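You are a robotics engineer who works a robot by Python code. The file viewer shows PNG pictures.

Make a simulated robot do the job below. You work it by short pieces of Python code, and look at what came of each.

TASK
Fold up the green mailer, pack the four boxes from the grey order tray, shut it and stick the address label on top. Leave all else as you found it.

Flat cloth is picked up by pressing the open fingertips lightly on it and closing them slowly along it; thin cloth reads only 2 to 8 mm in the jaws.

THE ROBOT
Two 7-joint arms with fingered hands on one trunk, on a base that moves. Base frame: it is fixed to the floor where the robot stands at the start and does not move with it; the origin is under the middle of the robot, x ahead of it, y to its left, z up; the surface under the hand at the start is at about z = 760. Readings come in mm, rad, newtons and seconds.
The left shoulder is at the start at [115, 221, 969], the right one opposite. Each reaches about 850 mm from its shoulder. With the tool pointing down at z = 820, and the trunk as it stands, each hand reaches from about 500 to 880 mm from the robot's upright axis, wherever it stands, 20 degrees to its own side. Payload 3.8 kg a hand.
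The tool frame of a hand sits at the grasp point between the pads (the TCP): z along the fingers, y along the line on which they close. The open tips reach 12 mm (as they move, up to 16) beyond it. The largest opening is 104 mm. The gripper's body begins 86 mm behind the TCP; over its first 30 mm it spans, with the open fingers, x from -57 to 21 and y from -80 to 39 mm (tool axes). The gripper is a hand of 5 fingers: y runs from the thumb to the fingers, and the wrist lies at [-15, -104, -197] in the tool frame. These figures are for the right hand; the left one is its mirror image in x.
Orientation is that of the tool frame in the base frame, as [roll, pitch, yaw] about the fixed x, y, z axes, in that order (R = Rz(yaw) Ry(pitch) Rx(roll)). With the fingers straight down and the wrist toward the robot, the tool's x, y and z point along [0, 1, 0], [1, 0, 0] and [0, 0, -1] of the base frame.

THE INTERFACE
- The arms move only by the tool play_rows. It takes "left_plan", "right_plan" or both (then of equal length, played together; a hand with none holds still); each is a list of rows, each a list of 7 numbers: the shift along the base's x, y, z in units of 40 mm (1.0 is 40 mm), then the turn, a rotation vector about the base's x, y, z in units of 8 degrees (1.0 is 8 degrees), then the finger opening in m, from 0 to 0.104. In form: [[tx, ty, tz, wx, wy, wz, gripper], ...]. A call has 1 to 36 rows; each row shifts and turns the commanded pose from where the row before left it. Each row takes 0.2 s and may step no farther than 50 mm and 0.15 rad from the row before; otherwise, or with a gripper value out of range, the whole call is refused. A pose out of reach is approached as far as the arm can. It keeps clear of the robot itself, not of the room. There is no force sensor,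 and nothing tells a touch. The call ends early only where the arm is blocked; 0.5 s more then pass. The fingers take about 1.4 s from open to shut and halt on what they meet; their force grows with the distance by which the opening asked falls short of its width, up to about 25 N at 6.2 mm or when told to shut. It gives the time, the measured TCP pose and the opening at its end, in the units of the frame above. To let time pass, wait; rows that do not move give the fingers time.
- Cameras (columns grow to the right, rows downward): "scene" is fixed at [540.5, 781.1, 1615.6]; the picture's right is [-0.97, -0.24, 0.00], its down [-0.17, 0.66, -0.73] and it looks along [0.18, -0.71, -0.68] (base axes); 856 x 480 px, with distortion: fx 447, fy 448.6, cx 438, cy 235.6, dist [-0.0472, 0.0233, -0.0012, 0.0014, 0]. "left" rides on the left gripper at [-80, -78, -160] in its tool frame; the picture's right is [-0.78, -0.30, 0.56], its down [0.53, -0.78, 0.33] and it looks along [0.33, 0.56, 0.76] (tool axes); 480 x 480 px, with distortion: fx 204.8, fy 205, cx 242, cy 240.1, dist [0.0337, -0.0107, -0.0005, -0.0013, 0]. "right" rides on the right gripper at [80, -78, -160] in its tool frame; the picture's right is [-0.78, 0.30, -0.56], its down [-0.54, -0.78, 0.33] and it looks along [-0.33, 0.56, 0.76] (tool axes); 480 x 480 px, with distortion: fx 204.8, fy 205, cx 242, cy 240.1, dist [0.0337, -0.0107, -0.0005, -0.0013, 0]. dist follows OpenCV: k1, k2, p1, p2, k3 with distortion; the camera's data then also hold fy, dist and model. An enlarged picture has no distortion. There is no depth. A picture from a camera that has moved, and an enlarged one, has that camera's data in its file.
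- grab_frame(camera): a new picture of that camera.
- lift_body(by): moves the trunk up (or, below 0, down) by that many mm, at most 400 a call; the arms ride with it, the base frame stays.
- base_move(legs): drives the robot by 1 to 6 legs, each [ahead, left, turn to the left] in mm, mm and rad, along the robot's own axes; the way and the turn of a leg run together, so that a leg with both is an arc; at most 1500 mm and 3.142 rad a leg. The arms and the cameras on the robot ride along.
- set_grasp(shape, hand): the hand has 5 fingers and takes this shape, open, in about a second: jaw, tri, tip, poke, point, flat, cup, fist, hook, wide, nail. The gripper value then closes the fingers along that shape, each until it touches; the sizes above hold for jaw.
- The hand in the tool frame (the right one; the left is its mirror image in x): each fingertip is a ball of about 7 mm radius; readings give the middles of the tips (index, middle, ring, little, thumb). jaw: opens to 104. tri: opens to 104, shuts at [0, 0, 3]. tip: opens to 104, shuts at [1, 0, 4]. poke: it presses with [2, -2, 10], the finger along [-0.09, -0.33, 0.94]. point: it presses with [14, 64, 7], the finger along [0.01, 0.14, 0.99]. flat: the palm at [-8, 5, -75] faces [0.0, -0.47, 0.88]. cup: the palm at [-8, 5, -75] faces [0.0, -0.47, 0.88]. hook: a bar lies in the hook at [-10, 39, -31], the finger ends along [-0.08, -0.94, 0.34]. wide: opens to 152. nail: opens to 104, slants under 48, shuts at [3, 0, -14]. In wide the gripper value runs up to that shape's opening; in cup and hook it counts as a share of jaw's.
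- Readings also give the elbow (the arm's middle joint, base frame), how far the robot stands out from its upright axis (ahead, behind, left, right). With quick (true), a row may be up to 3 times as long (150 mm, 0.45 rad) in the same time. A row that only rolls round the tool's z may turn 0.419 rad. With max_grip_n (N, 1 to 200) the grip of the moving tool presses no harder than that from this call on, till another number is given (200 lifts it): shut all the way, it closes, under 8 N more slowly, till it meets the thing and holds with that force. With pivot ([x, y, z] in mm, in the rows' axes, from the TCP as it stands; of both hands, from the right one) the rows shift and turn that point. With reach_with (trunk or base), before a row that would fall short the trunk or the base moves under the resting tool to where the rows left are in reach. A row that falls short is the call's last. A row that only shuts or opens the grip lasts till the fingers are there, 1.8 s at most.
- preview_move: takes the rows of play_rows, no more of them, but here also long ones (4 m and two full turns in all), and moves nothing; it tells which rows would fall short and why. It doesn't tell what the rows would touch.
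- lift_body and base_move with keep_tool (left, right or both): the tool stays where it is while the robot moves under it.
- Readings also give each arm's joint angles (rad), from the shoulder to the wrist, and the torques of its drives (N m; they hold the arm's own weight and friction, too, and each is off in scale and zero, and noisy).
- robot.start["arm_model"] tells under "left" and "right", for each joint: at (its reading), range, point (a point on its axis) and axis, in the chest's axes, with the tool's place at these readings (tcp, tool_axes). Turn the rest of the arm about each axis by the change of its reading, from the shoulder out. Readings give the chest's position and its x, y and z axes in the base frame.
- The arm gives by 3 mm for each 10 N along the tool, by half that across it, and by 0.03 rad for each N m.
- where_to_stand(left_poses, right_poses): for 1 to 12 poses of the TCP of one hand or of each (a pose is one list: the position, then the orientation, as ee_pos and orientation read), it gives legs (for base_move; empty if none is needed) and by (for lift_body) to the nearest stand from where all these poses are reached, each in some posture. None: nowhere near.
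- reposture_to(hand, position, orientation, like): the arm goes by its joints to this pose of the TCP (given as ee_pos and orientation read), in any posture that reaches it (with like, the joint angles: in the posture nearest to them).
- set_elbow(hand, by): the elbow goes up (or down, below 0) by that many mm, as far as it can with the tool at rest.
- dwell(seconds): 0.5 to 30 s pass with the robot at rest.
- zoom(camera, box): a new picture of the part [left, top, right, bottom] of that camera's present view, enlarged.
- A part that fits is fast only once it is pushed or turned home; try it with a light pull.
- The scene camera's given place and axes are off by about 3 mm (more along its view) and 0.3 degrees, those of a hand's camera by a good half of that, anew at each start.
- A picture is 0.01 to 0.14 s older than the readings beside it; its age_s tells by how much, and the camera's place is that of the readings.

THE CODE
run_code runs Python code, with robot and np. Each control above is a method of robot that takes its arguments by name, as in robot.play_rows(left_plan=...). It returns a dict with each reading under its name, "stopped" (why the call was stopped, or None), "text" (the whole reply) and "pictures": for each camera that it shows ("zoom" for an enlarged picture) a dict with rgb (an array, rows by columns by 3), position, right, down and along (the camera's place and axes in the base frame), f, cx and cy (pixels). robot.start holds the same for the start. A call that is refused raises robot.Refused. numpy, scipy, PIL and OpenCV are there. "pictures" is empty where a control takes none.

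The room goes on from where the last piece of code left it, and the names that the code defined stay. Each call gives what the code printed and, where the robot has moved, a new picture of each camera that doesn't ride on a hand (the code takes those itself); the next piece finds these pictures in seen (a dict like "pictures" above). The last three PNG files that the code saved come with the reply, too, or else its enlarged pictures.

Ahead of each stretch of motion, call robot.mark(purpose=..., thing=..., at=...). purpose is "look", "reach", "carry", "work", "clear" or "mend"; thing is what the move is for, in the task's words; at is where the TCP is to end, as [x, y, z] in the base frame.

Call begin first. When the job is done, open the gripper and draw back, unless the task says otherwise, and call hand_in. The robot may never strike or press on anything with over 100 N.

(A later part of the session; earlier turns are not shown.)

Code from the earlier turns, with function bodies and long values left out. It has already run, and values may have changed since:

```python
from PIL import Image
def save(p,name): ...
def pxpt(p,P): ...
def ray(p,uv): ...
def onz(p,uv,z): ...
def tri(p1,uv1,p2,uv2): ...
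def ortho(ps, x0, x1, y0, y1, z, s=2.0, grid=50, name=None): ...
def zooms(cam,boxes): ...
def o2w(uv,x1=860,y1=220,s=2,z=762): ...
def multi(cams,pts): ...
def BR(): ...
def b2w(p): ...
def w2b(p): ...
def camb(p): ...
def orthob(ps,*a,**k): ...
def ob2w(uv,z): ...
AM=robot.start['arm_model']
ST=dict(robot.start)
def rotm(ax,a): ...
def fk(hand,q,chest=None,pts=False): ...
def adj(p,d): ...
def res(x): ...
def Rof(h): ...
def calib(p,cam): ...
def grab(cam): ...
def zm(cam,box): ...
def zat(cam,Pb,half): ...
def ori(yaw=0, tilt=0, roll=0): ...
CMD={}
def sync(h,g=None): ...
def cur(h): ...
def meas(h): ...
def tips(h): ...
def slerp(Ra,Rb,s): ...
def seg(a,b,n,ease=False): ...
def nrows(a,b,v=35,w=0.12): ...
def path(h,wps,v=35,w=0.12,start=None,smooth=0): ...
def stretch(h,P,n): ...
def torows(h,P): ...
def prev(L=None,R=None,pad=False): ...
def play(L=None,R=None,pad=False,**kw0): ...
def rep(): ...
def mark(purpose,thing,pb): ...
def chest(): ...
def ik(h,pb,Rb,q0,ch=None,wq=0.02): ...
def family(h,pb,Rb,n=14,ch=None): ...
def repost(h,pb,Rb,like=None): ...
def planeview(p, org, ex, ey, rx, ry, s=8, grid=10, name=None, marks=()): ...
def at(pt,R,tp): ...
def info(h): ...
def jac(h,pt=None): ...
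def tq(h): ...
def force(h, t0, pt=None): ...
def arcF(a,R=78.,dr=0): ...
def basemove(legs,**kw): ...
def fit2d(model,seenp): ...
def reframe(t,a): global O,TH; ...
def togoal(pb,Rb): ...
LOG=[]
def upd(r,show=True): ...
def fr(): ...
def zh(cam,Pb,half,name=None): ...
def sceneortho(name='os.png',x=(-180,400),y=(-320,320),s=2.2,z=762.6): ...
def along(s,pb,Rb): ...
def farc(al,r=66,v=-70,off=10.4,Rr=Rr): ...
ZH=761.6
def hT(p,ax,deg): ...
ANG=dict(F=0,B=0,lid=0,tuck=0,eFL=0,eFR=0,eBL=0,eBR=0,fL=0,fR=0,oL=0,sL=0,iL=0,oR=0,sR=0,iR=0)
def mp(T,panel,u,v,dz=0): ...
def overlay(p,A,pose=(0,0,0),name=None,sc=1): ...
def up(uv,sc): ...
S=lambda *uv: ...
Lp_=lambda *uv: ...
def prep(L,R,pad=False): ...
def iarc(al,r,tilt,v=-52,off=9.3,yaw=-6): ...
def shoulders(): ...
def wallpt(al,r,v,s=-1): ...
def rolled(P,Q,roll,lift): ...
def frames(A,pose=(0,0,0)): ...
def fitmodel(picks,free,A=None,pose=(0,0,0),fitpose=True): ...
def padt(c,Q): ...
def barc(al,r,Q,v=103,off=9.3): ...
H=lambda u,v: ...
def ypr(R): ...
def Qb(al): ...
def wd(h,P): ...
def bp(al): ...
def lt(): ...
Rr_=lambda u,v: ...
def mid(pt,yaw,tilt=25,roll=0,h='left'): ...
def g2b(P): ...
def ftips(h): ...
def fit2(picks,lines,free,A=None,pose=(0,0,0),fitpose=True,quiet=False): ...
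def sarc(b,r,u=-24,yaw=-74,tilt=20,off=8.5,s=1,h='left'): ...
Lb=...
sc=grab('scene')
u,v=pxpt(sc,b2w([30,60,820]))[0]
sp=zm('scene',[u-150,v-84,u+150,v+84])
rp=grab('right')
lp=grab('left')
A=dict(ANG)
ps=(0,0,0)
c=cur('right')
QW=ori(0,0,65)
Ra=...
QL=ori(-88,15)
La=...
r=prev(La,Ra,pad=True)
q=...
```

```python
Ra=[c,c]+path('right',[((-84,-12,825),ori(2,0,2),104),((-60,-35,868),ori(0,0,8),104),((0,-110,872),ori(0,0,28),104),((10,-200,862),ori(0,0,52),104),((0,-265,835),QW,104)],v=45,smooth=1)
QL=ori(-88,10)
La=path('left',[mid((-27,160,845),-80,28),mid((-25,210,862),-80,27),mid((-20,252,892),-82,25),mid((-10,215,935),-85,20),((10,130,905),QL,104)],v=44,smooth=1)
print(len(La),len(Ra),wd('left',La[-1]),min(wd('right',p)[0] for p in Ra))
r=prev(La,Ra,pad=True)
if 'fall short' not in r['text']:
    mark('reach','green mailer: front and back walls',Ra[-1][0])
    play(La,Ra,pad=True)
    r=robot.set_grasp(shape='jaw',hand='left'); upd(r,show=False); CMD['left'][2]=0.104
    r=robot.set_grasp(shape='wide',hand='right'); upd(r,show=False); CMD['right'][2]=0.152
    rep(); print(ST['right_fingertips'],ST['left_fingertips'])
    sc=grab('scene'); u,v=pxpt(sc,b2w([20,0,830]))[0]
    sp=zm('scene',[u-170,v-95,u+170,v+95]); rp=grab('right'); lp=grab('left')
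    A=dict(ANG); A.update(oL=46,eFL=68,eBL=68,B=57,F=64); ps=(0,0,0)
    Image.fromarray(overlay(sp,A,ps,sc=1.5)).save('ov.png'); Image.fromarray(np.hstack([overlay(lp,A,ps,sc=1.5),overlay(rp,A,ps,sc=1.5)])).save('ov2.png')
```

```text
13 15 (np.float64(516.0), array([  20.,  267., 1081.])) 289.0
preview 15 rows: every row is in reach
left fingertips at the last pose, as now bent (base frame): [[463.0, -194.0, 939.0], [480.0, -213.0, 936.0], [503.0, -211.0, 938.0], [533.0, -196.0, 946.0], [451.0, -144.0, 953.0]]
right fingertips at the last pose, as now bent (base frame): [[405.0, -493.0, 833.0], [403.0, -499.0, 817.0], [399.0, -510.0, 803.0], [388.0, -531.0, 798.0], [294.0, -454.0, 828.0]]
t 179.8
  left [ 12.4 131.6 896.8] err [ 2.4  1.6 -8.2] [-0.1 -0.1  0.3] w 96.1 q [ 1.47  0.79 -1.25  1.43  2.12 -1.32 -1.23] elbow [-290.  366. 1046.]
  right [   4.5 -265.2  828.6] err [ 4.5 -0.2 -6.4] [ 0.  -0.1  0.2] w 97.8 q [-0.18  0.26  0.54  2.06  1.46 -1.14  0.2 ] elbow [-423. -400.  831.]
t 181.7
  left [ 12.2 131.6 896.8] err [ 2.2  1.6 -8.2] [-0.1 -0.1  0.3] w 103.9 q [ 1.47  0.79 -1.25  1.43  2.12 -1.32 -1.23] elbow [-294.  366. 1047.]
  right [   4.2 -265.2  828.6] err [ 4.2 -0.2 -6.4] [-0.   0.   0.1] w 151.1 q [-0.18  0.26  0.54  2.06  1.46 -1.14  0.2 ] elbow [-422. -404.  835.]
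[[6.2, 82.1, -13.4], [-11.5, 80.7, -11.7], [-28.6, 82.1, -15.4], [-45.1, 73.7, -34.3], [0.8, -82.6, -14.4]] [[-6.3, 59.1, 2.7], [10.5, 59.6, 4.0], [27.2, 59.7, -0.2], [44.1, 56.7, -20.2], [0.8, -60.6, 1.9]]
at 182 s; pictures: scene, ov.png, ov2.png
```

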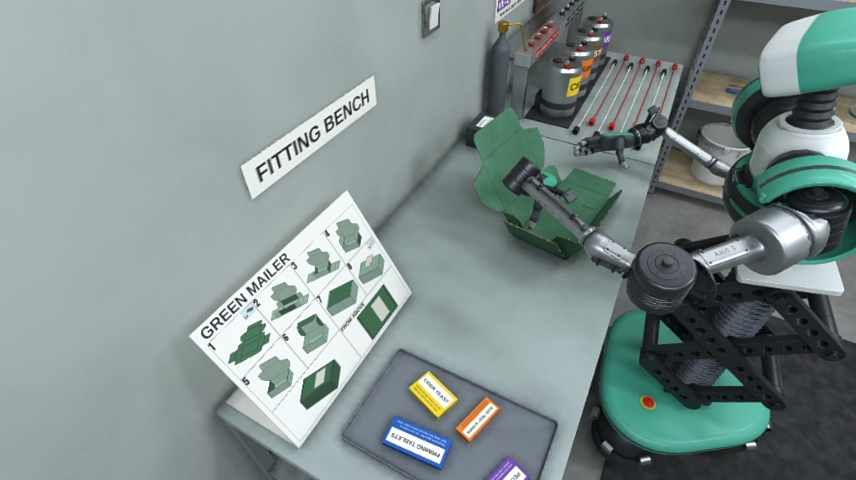

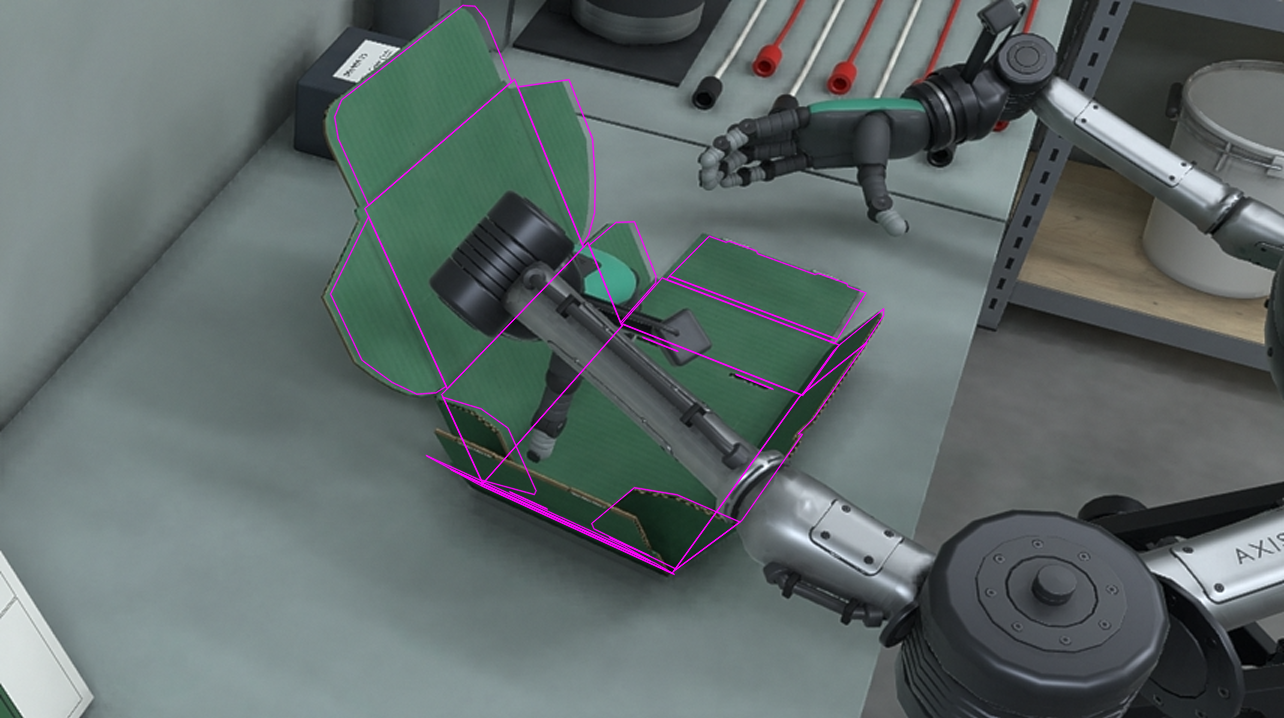

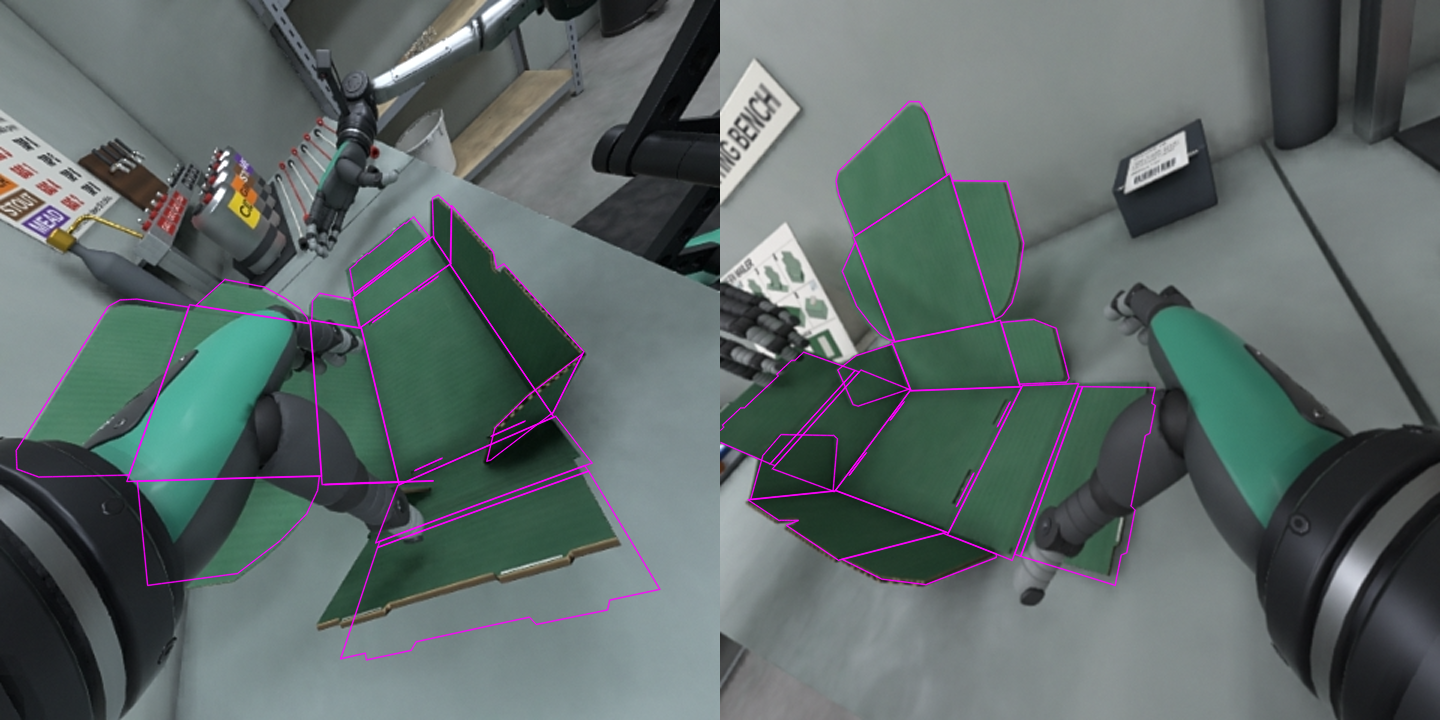

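```python
print({k:ST[k] for k in ST if 'chest' in k or 'trunk' in k or 'robot' in k}); print(shoulders())
picks=[(sp,S(730,374),'floor',-25,-114),(sp,S(766,388),'floor',-56,-114),(sp,S(703,234),'iR',70.7,-281.3),(sp,S(860,290),'iR',-70.7,-281.3),(rp,Rr_(1154,388),'iR',70.7,-281.3),(rp,Rr_(1111,582),'iR',-70.7,-281.3),
(rp,Rr_(1005,400),'floor',56,-114),(rp,Rr_(995,425),'floor',25,-114),(rp,Rr_(970,470),'floor',-25,-114),(rp,Rr_(954,502),'floor',-56,-114),(rp,Rr_(910,390),'floor',76.5,118),(rp,Rr_(835,491),'floor',-76.5,118),
(sp,S(562,81),'fR',273,-178),(sp,S(324,295),'fL',273,178),(rp,Rr_(1008,182),'fR',273,-178),(rp,Rr_(1057,329),'eBR',136.5,-190),(sp,S(631,223),'eBR',136.5,-190),(sp,S(882,312),'eFR',-136.5,-190),(rp,Rr_(923,584),'eFR',-136.5,-190),(lp,S(436,198),'eFR',-136.5,-190),(lp,S(583,354),'F',-154.5,118),(rp,Rr_(748,501),'F',-154.5,118),
(sp,S(436,430),'iL',70.7,281.3),(sp,S(637,517),'iL',-70.7,281.3),(lp,S(318,627),'iL',70.7,281.3),(lp,S(619,541),'iL',-70.7,281.3),(lp,S(589,460),'oL',-78,199.4),(lp,S(378,545),'oL',78,199.4)]
A=dict(ANG); A.update(oL=46,eFL=68,eBL=68,B=57,F=64)
A,ps=fit2(picks,[],['B','lid','F','oL','sL','iL','eBR','eFR'],A=A,pose=(0,0,0))
Image.fromarray(np.hstack([overlay(lp,A,ps,sc=1.5),overlay(rp,A,ps,sc=1.5)])).save('ov2.png')
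zh('right',tips('right')[0]+[-30,-20,0],70,'z1.png'); zh('scene',meas('right')[0]+[-20,-50,0],130,'z2.png')
```

```text
{'trunk travel left (down, up)': [-185.0, 271.0], 'robot x, y, heading': [-41.0, -145.2, -0.155], 'chest position': [-13.1, -146.8, 1118.0], 'chest axes': [[0.9696, -0.1498, -0.1934], [0.1529, 0.9882, 0.001], [0.191, -0.0306, 0.9811]]}
[array([-482.,  153., 1098.]), array([-385., -278., 1108.])]
pose [1.3 2.7 0.2] {'B': 56.6, 'lid': -0.6, 'F': 62.8, 'oL': 47.6, 'sL': 11.3, 'iL': 0.1, 'eBR': 0.0, 'eFR': -2.1} res [1.8 2.7 2.8 2.9 3.1 1.6 3.8 1.  2.4 2.1 0.4 2.  0.2 0.9 0.7 3.6 1.1 1.
 1.4 2.5 1.8 1.6 0.9 0.9 1.  1.8 2.1 3.4] []
at 182 s; pictures: ov2.png, z1.png, z2.png
```

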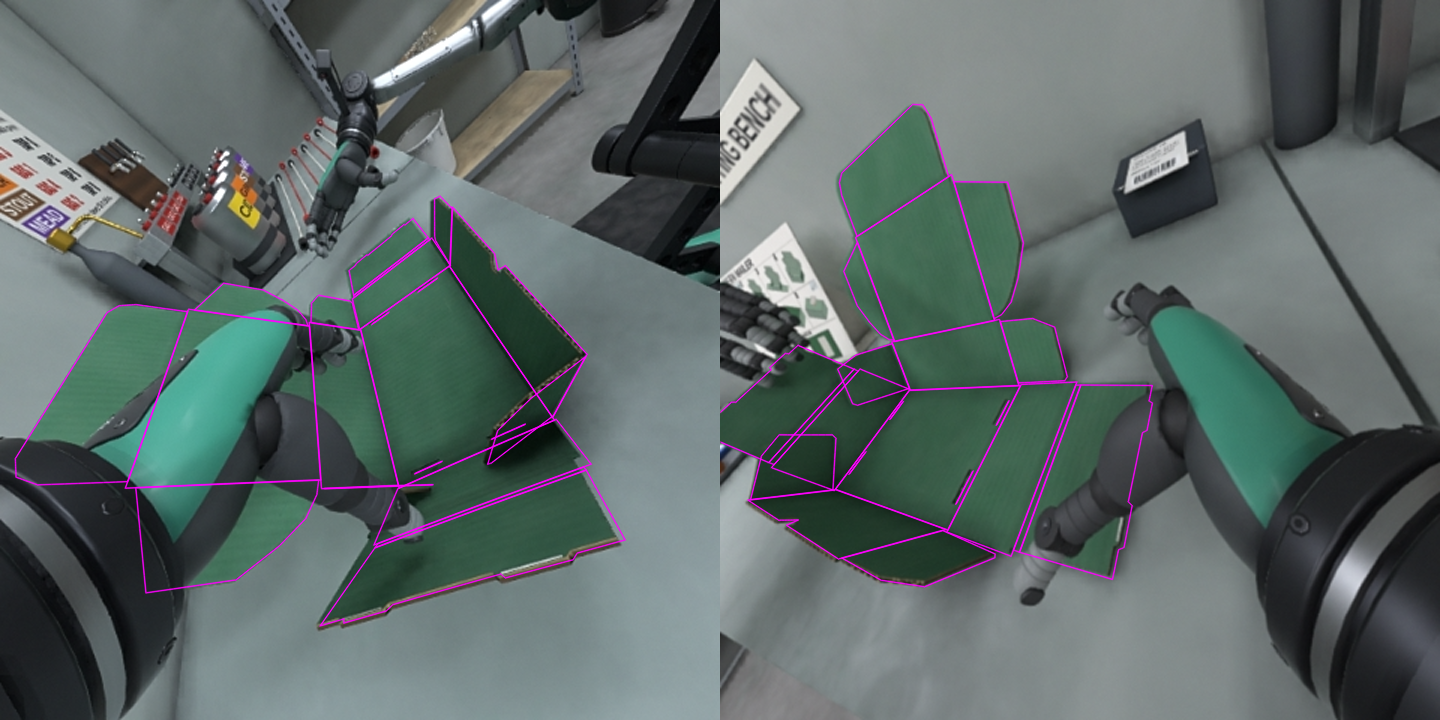

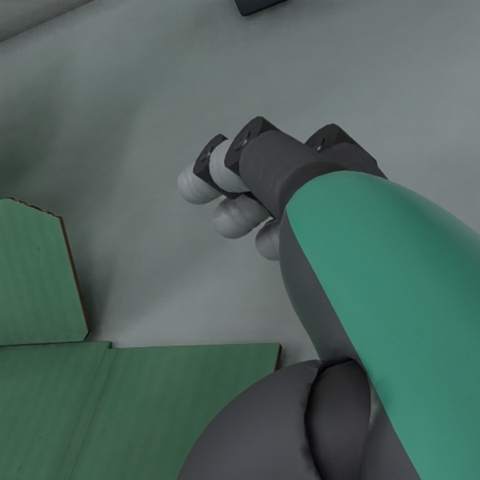

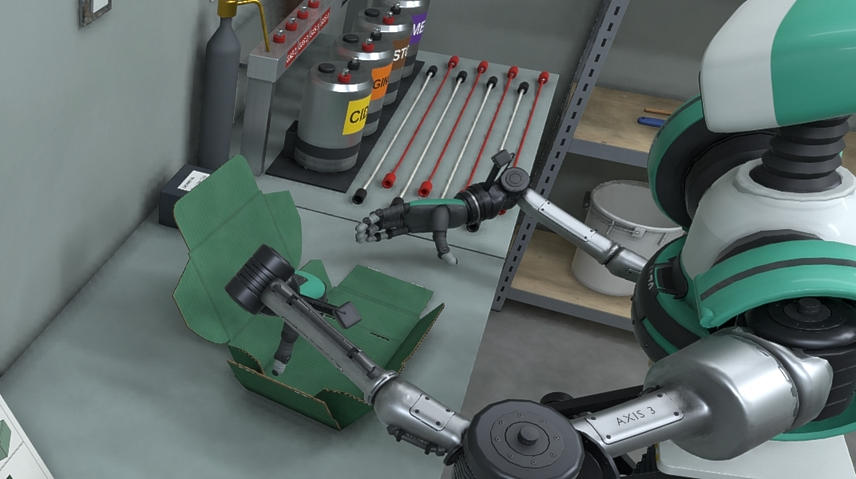

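```python
for l in LOG[-8:]: print(l.get('time'),l['chest position'],l['chest axes'][0],l['trunk travel left (down, up)'],l['left_ee_pos'],l['right_ee_pos'])
print(CMD['left'][0],CMD['right'][0])
t=robot.preview_move(left_plan=[[0,0,0,0,0,0,0.104]],right_plan=[[0,0,0,0,0,0,0.152]])['text']; print(t)
for h in ('left','right'): print(np.array([b2w(p) for p in tips(h)]).round(1).tolist())
```

```text
None [-12.9, -147.0, 1118.3] [0.9698, -0.15, -0.1921] [-185.0, 271.0] [429.0, -20.0, 750.1] [351.4, -199.1, 810.7]
None [-12.7, -147.2, 1119.0] [0.97, -0.1498, -0.1917] [-185.0, 271.0] [537.3, 168.9, 730.9] [349.6, -206.0, 828.3]
None [-15.1, -146.4, 1118.9] [0.9703, -0.1501, -0.19] [-185.0, 271.0] [502.1, 116.6, 723.5] [357.6, -199.0, 776.5]
None [-13.7, -146.6, 1119.3] [0.9701, -0.1498, -0.1908] [-185.0, 271.0] [482.4, 24.2, 771.5] [360.6, -201.1, 775.6]
None [-13.9, -146.4, 1118.8] [0.9701, -0.1499, -0.1911] [-185.0, 271.0] [467.3, -27.4, 766.2] [361.1, -201.1, 775.5]
None [-13.0, -146.9, 1118.0] [0.9696, -0.1498, -0.1936] [-185.0, 271.0] [503.0, -112.7, 896.8] [348.3, -478.2, 828.6]
None [-13.1, -146.8, 1118.0] [0.9696, -0.1498, -0.1934] [-185.0, 271.0] [502.8, -112.6, 896.7] [348.0, -478.1, 828.6]
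None [-13.1, -146.8, 1118.0] [0.9696, -0.1498, -0.1934] [-185.0, 271.0] [502.8, -112.7, 896.8] [348.0, -478.1, 828.6]
[ 500.17778502 -113.34812494  905.        ] [ 344.20263171 -476.3863482   835.        ]
every row is in reach
left fingertips at the last pose, as now bent (base frame): [[479.0, -167.0, 905.0], [495.0, -172.0, 904.0], [510.0, -178.0, 908.0], [528.0, -178.0, 927.0], [524.0, -58.0, 885.0]]
right fingertips at the last pose, as now bent (base frame): [[420.0, -516.0, 840.0], [418.0, -521.0, 824.0], [415.0, -531.0, 810.0], [398.0, -550.0, 802.0], [266.0, -458.0, 836.0]]
[[477.2, -165.9, 904.5], [492.8, -172.2, 903.3], [508.8, -177.2, 907.5], [526.8, -176.7, 926.6], [523.4, -57.1, 884.3]]
[[420.8, -517.3, 839.8], [417.3, -522.3, 823.1], [414.7, -532.6, 809.1], [397.9, -551.9, 802.2], [266.6, -459.4, 835.5]]
at 182 s; pictures: scene
```

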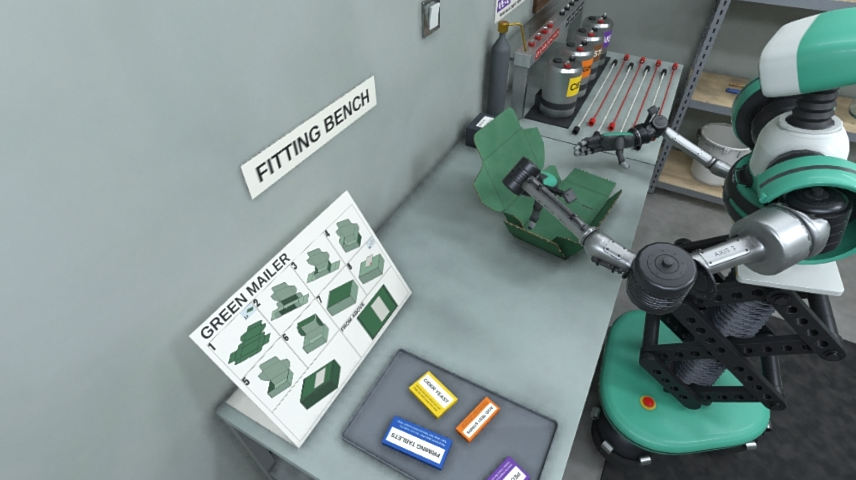

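```python
def resync(h):
    d=(ftips(h)-tips(h)).mean(0); g=CMD[h][2]; p,R=meas(h); old=cur(h)[0]
    CMD[h][0]=b2w(p+d); print('resync',h,(cur(h)[0]-old).round(1))
reframe((1.3,2.0),0); ANG.update(B=56.6,F=62.8,oL=47.6,sL=5.5,iL=5.5,eFL=68,eBL=68)
for h in ('left','right'): sync(h); resync(h)
WI=np.array([6.2,82.1,-13.4]); WT=np.array([0.8,-82.6,-14.4]); WTIPS=np.array(ST['right_fingertips'])
def wp(pt,psi,p,roll,g=152):
    Q=rotm([0,0,1],np.radians(psi))@rotm([0,1,0],-np.radians(p))@ori(0,0,roll); return (at(pt,Q,WI),Q,g)
W=[wp((124,-215,813),17,12,55),wp((124,-168,812),17,12,55),wp((102,-156,812),17,12,55),wp((69,-150,812),17.5,12,55),wp((69,-146,812),8,11,55),wp((76,-132,815),3,6,58),wp((82,-112,817),0,1,62)]
for P in W: print((P[0]+WTIPS@P[1].T).round(0).tolist(),wd('right',P))
QL=ori(-88,0)
La=path('left',[((-10,75,830),ori(-88,4),55),((-12,62,785),QL,40),((-12,62,768),QL,40,9)],v=36,smooth=0)
Ra=path('right',[W[0],W[1]],v=24)
n=max(len(La),len(Ra)); La+= [La[-1]]*(n-len(La)); Ra+=[Ra[-1]]*(n-len(Ra))
Rb=path('right',W[2:4],v=16,start=Ra[-1]); Rc=path('right',W[4:],v=12,w=0.06,start=Rb[-1])
print(n,len(Rb),len(Rc))
r=prev(La,Ra+Rb+Rc,pad=True)
```

```text
frame [ 444.6 -229.     0. ] -21.8 edge [array([-197.,  -52.,  760.]), array([-243.,  245.,  760.])]
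resync left [ 1.6 -0.2  0.6]
resync right [-0.6  1.4  0.5]
[[124.0, -215.0, 813.0], [128.0, -223.0, 798.0], [136.0, -234.0, 786.0], [136.0, -260.0, 782.0], [-28.0, -266.0, 775.0]] (np.float64(466.0), array([ -20., -429.,  860.]))
[[124.0, -168.0, 812.0], [128.0, -176.0, 797.0], [136.0, -187.0, 785.0], [136.0, -213.0, 781.0], [-28.0, -219.0, 774.0]] (np.float64(454.0), array([ -20., -382.,  859.]))
[[102.0, -156.0, 812.0], [106.0, -164.0, 797.0], [114.0, -175.0, 785.0], [114.0, -201.0, 781.0], [-50.0, -207.0, 774.0]] (np.float64(434.0), array([ -42., -370.,  859.]))
[[69.0, -150.0, 812.0], [73.0, -158.0, 797.0], [81.0, -169.0, 785.0], [81.0, -195.0, 781.0], [-83.0, -202.0, 774.0]] (np.float64(409.0), array([ -73., -365.,  859.]))
[[69.0, -146.0, 812.0], [72.0, -154.0, 797.0], [77.0, -167.0, 785.0], [73.0, -192.0, 781.0], [-90.0, -172.0, 777.0]] (np.float64(376.0), array([-106., -335.,  863.]))
[[76.0, -132.0, 815.0], [77.0, -140.0, 799.0], [80.0, -152.0, 787.0], [73.0, -177.0, 782.0], [-87.0, -144.0, 794.0]] (np.float64(364.0), array([-108., -309.,  874.]))
[[82.0, -112.0, 817.0], [81.0, -119.0, 801.0], [83.0, -130.0, 787.0], [74.0, -155.0, 781.0], [-83.0, -115.0, 810.0]] (np.float64(361.0), array([-105., -284.,  881.]))
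7 5 9
preview 21 rows: every row is in reach
left fingertips at the last pose, as now bent (base frame): [[431.0, -220.0, 765.0], [447.0, -226.0, 764.0], [461.0, -232.0, 768.0], [478.0, -235.0, 788.0], [477.0, -110.0, 766.0]]
right fingertips at the last pose, as now bent (base frame): [[479.0, -364.0, 817.0], [476.0, -369.0, 801.0], [473.0, -380.0, 787.0], [457.0, -400.0, 781.0], [325.0, -306.0, 810.0]]
at 182 s; pictures: scene
```

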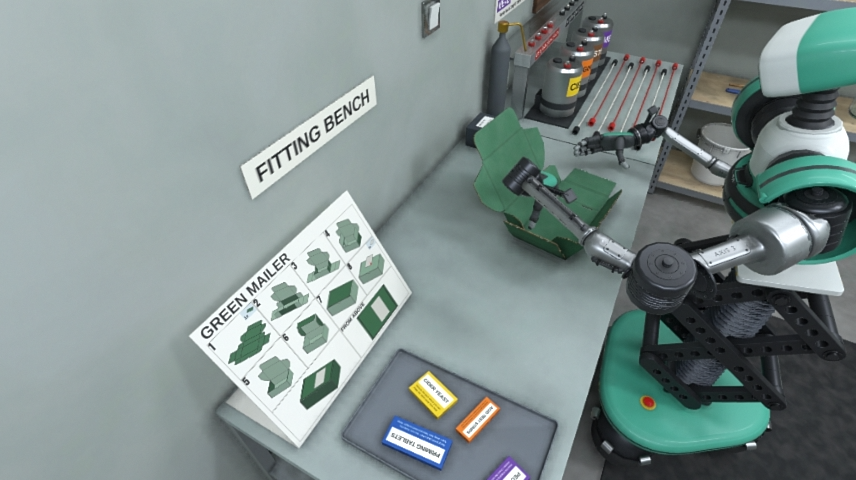

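```python
La=path('left',[((-8,68,868),ori(-88,4),40),((-12,60,787),QL,40),((-12,60,768),QL,40,9)],v=38,smooth=0)
Ra=path('right',[W[0],W[1]],v=22)
n=max(len(La),len(Ra)); La+= [La[-1]]*(n-len(La)); Ra+=[Ra[-1]]*(n-len(Ra))
mark('work','green mailer: front and back walls',Rb[-1][0])
play(La,Ra+Rb,pad=True)
sc=grab('scene'); u,v=pxpt(sc,b2w([0,-100,810]))[0]
sp=zm('scene',[u-120,v-67,u+120,v+67]); rp=grab('right'); lp=grab('left')
A=dict(ANG); A.update(B=72,eBR=45); ps=(0,0,0)
Image.fromarray(overlay(sp,A,ps,sc=1.5)).save('ov.png'); Image.fromarray(np.hstack([overlay(lp,A,ps,sc=1.5),overlay(rp,A,ps,sc=1.5)])).save('ov2.png')
print(tips('left').round(0),tips('right').round(0))
```

```text
t 184.8
  left [-12.4  57.5 774.5] err [-0.4 -2.5  6.5] [-0.1 -0.2 -0.3] w 39.8 q [ 1.38  0.66 -1.44  1.53  1.84 -1.07 -1.08] elbow [-275.  334. 1012.]
  right [  -7.  -166.1  784.1] err [0.3 0.2 1.7] [ 0.2 -0.1 -0.4] w 151.2 q [-0.1   0.24  0.26  1.98  1.39 -1.08 -0.17] elbow [-402. -385.  824.]
[[-18.  32. 771.]
 [ -1.  31. 771.]
 [ 15.  32. 775.]
 [ 31.  29. 786.]
 [-13.  83. 772.]] [[  72. -151.  814.]
 [  75. -158.  801.]
 [  83. -170.  789.]
 [  83. -196.  784.]
 [ -83. -202.  775.]]
at 185 s; pictures: scene, ov.png, ov2.png
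```

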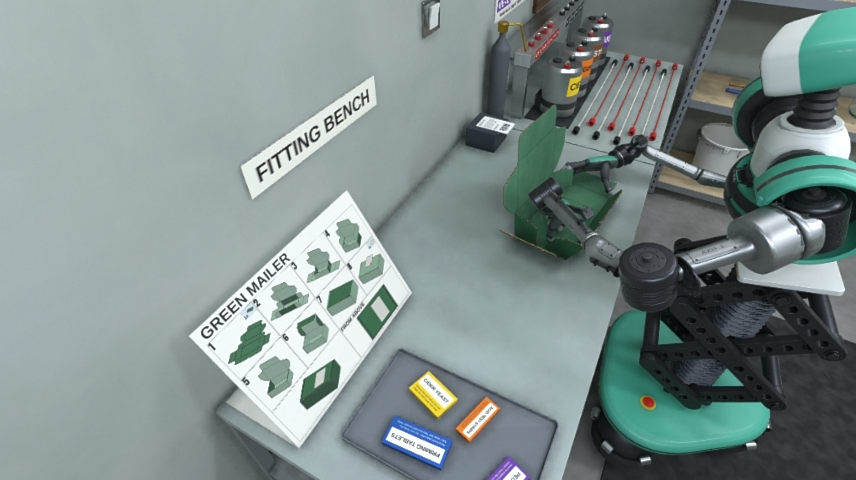

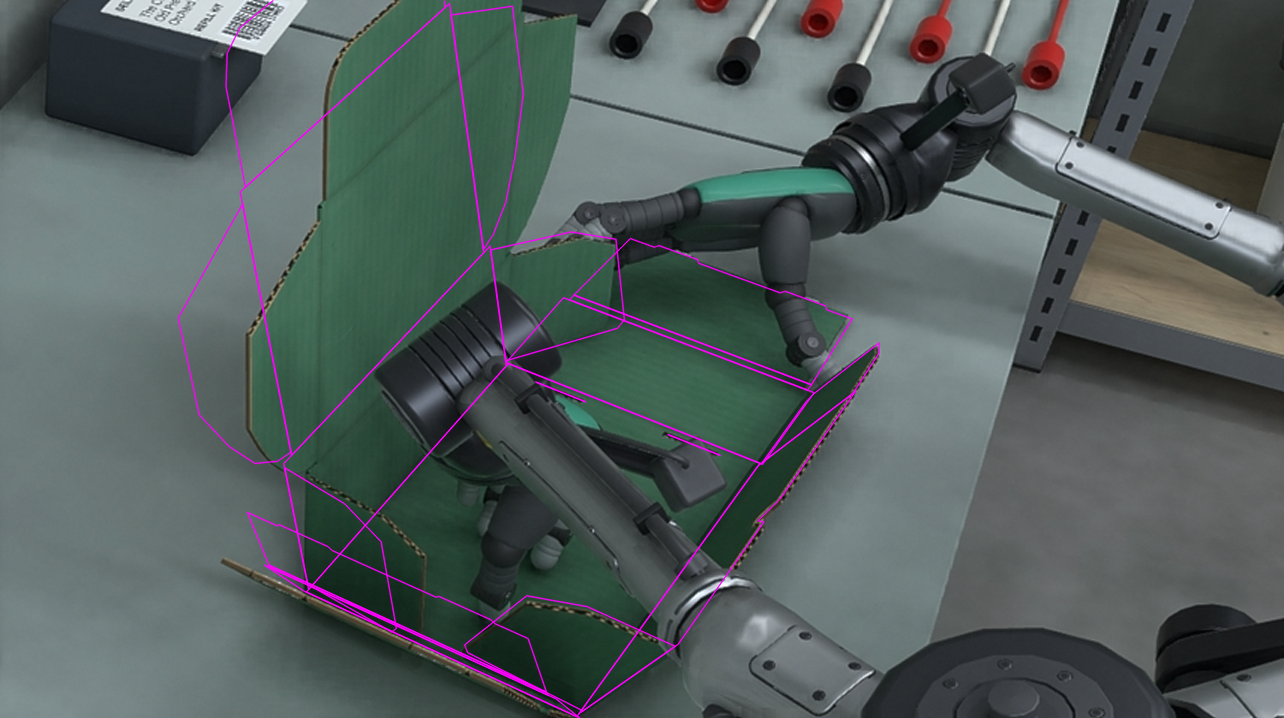

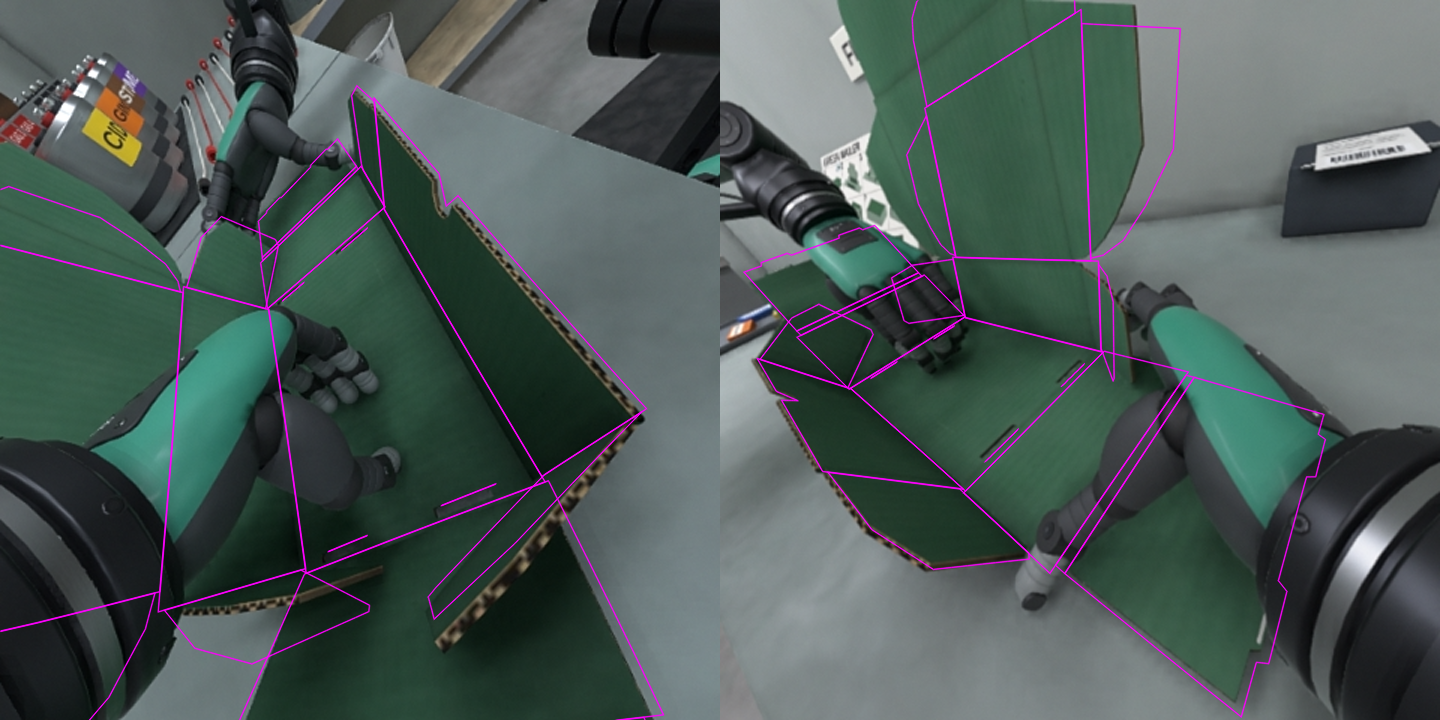

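```python
Rc=[wp((61,-148,811),17,12,55),wp((62,-146,811),12,12,55),wp((65,-143,812),7,10,55),wp((71,-136,814),4,7,57),wp((76,-127,815),2,4,59),wp((80,-118,816),1,2,61),wp((82,-110,817),0,1,62)]
for P in Rc: print((P[0]+WTIPS[[0,4]]@P[1].T).round(0).tolist())
mark('work','green mailer: front and back walls',Rc[-1][0])
play(None,Rc)
sc=grab('scene'); u,v=pxpt(sc,b2w([0,0,830]))[0]
sp=zm('scene',[u-150,v-84,u+150,v+84]); rp=grab('right'); lp=grab('left')
A=dict(ANG); A.update(B=90,F=90,eBR=25,eFR=25,eFL=85,eBL=85,oL=30); ps=(0,0,0)
Image.fromarray(overlay(sp,A,ps,sc=1.5)).save('ov.png'); Image.fromarray(np.hstack([overlay(lp,A,ps,sc=1.5),overlay(rp,A,ps,sc=1.5)])).save('ov2.png')
print(tips('left').round(0),tips('right').round(0))
```

```text
[[61.0, -148.0, 811.0], [-91.0, -199.0, 773.0]]
[[62.0, -146.0, 811.0], [-94.0, -183.0, 773.0]]
[[65.0, -143.0, 812.0], [-95.0, -167.0, 780.0]]
[[71.0, -136.0, 814.0], [-91.0, -151.0, 790.0]]
[[76.0, -127.0, 815.0], [-88.0, -136.0, 799.0]]
[[80.0, -118.0, 816.0], [-84.0, -124.0, 806.0]]
[[82.0, -110.0, 817.0], [-83.0, -113.0, 810.0]]
t 186.8
  left [-11.9  58.1 775.2] err [ 0.1 -1.9  7.2] [-0.5 -0.4 -0.3] w 42.2 q [ 1.37  0.66 -1.44  1.53  1.84 -1.07 -1.08] elbow [-274.  335. 1011.]
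  right [  -2.1 -102.1  807.2] err [-2.2 -1.   3.4] [ 0.  -0.1 -0. ] w 151.4 q [-0.14  0.24  0.03  2.15  0.95 -0.8   0.49] elbow [-418. -382.  826.]
[[-17.  25. 771.]
 [  0.  29. 772.]
 [ 16.  32. 776.]
 [ 32.  30. 787.]
 [-13.  85. 773.]] [[  80. -111.  821.]
 [  81. -119.  806.]
 [  83. -130.  792.]
 [  74. -155.  785.]
 [ -85. -115.  815.]]
at 187 s; pictures: scene, ov.png, ov2.png
```

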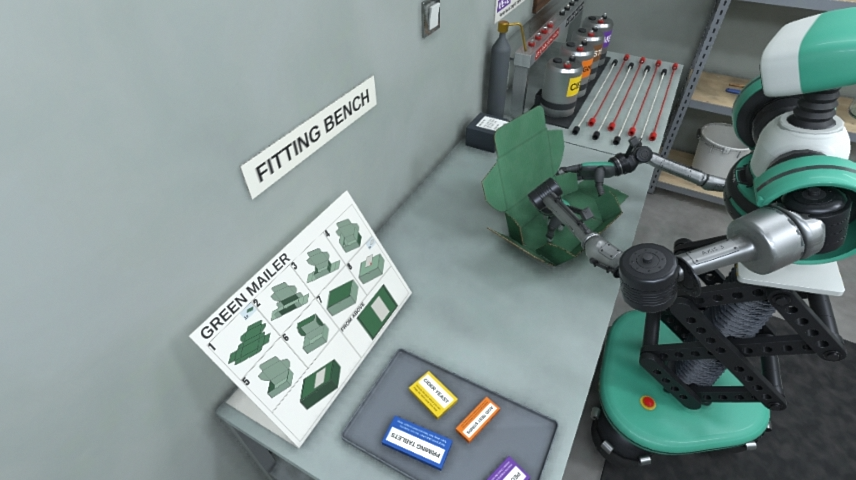

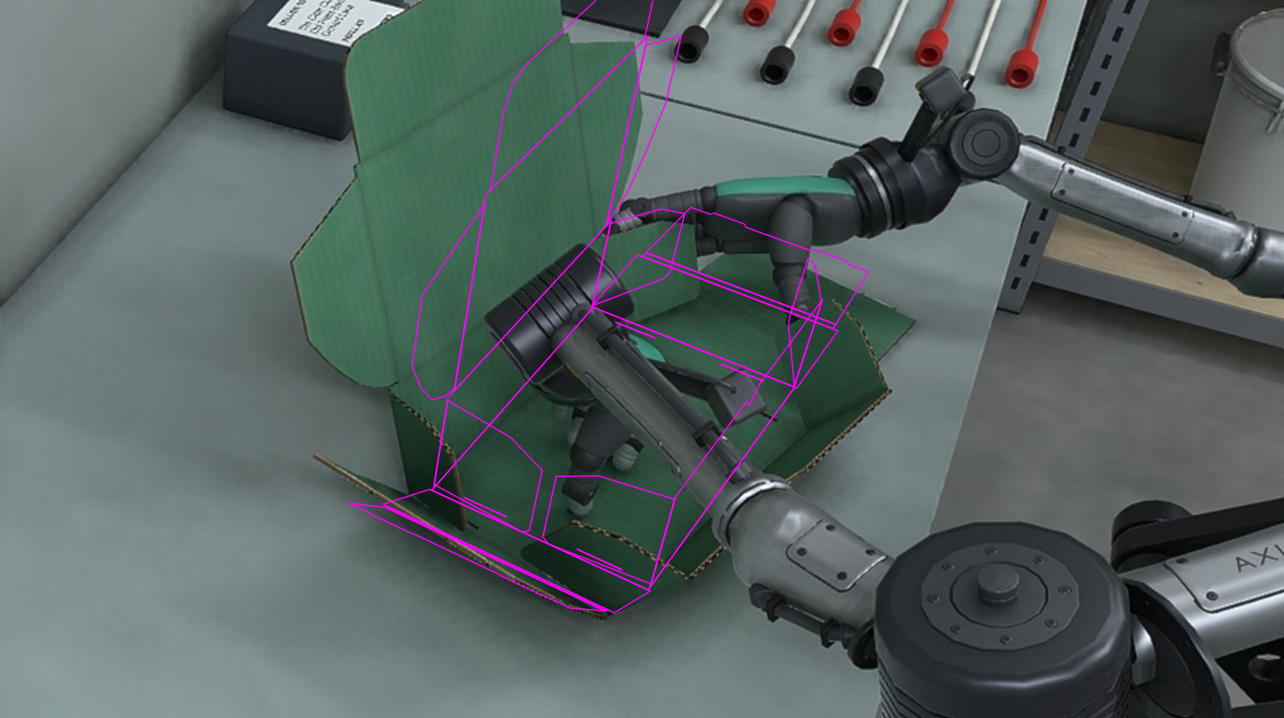

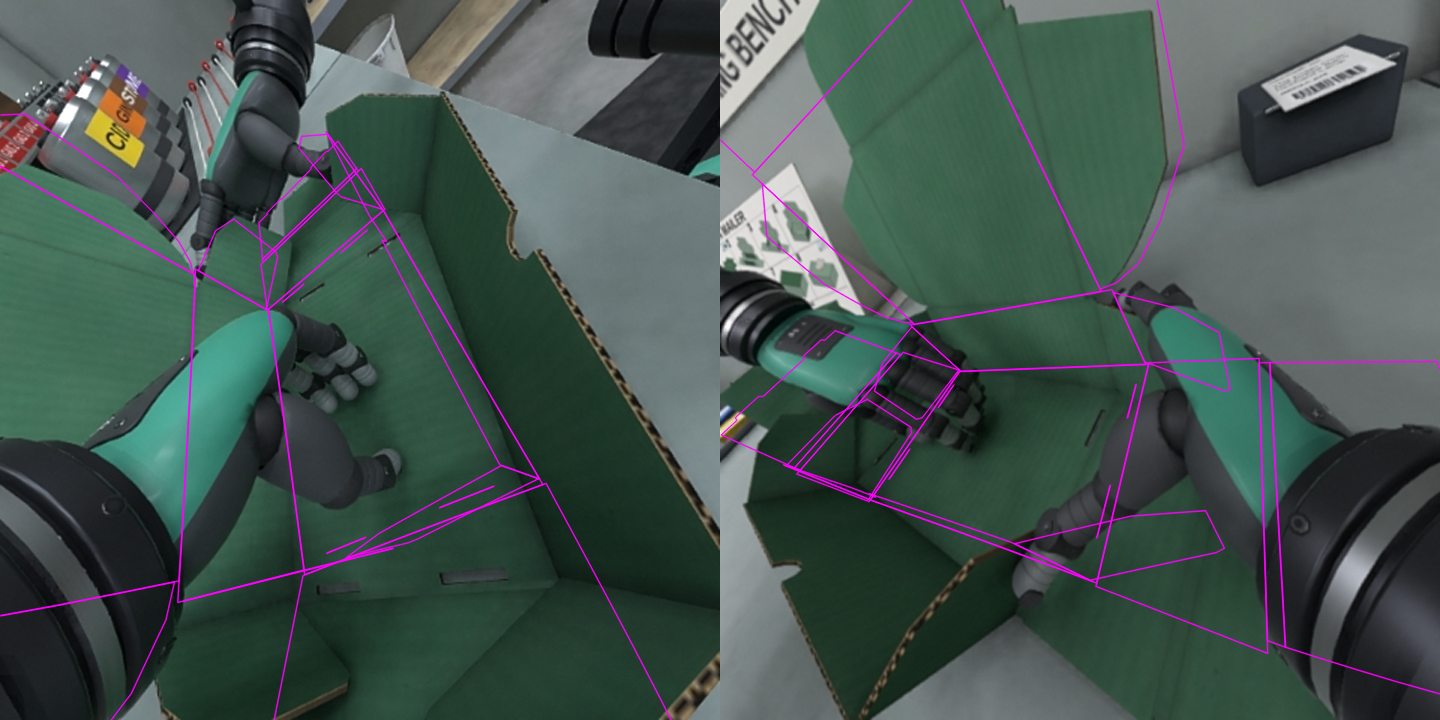

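```python
picks=[(lp,S(317,590),'floor',56,114),(lp,S(440,577),'floor',-25,114),(lp,S(508,574),'floor',-56,114),(lp,S(302,299),'floor',56,-114),(lp,S(324,285),'floor',25,-114),(lp,S(368,254),'floor',-25,-114),(lp,S(398,237),'floor',-56,-114),
(sp,S(915,322),'iR',-70.7,-281.3),(sp,S(889,391),'F',-154.5,-118),(lp,S(443,95),'F',-154.5,-118),(sp,S(690,576),'F',-154.5,118),(rp,Rr_(746,505),'F',-154.5,118),(lp,S(326,114),'eFR',-136.5,-190),(sp,S(836,301),'eFR',-136.5,-190),(rp,Rr_(972,562),'eFR',-136.5,-190),
(sp,S(636,43),'fR',273,-178),(sp,S(291,264),'fL',273,178),(rp,Rr_(1150,11),'fR',273,-178),(rp,Rr_(1167,165),'fR',220,-178),(sp,S(315,456),'iL',70.7,281.3),(sp,S(391,389),'B',155,115),(sp,S(696,231),'eBR',136.5,-190),(sp,S(700,290),'eBR',84,-190),(lp,S(295,240),'eBR',136.5,-190)]
A=dict(ANG); A.update(B=70,F=60,eFR=70,eBR=50)
A,ps=fit2(picks,[],['B','lid','F','oL','eBR','eFR'],A=A,pose=(-10,25,-12,0,0,0))
Image.fromarray(overlay(sp,A,ps,sc=1.5)).save('ov.png'); Image.fromarray(np.hstack([overlay(lp,A,ps,sc=1.5),overlay(rp,A,ps,sc=1.5)])).save('ov2.png')
T=frames(A,ps); Ti=np.linalg.inv(T['floor']); print([(Ti@np.append(t,1))[:3].round(0) for t in tips('right')])
zh('scene',[20,-110,810],70,'z2.png')
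```

```text
pose [-5.6 26.2 -8.7 -0.7 -0.1  0.5] {'B': 73.6, 'lid': -2.7, 'F': 54.4, 'oL': 39.8, 'eBR': 27.4, 'eFR': 64.5} res [ 1.7  1.1  0.9  2.6  1.7  2.6  2.1  1.7  1.   2.   1.5  2.2  2.1  1.9
  1.   1.3  1.8  0.5  0.6  2.6  2.4  2.2  2.9 52.1] []
[array([ 105., -123.,  822.]), array([ 107., -130.,  808.]), array([ 111., -142.,  793.]), array([ 106., -167.,  787.]), array([ -58., -151.,  815.])]
at 187 s; pictures: ov.png, ov2.png, z2.png
```

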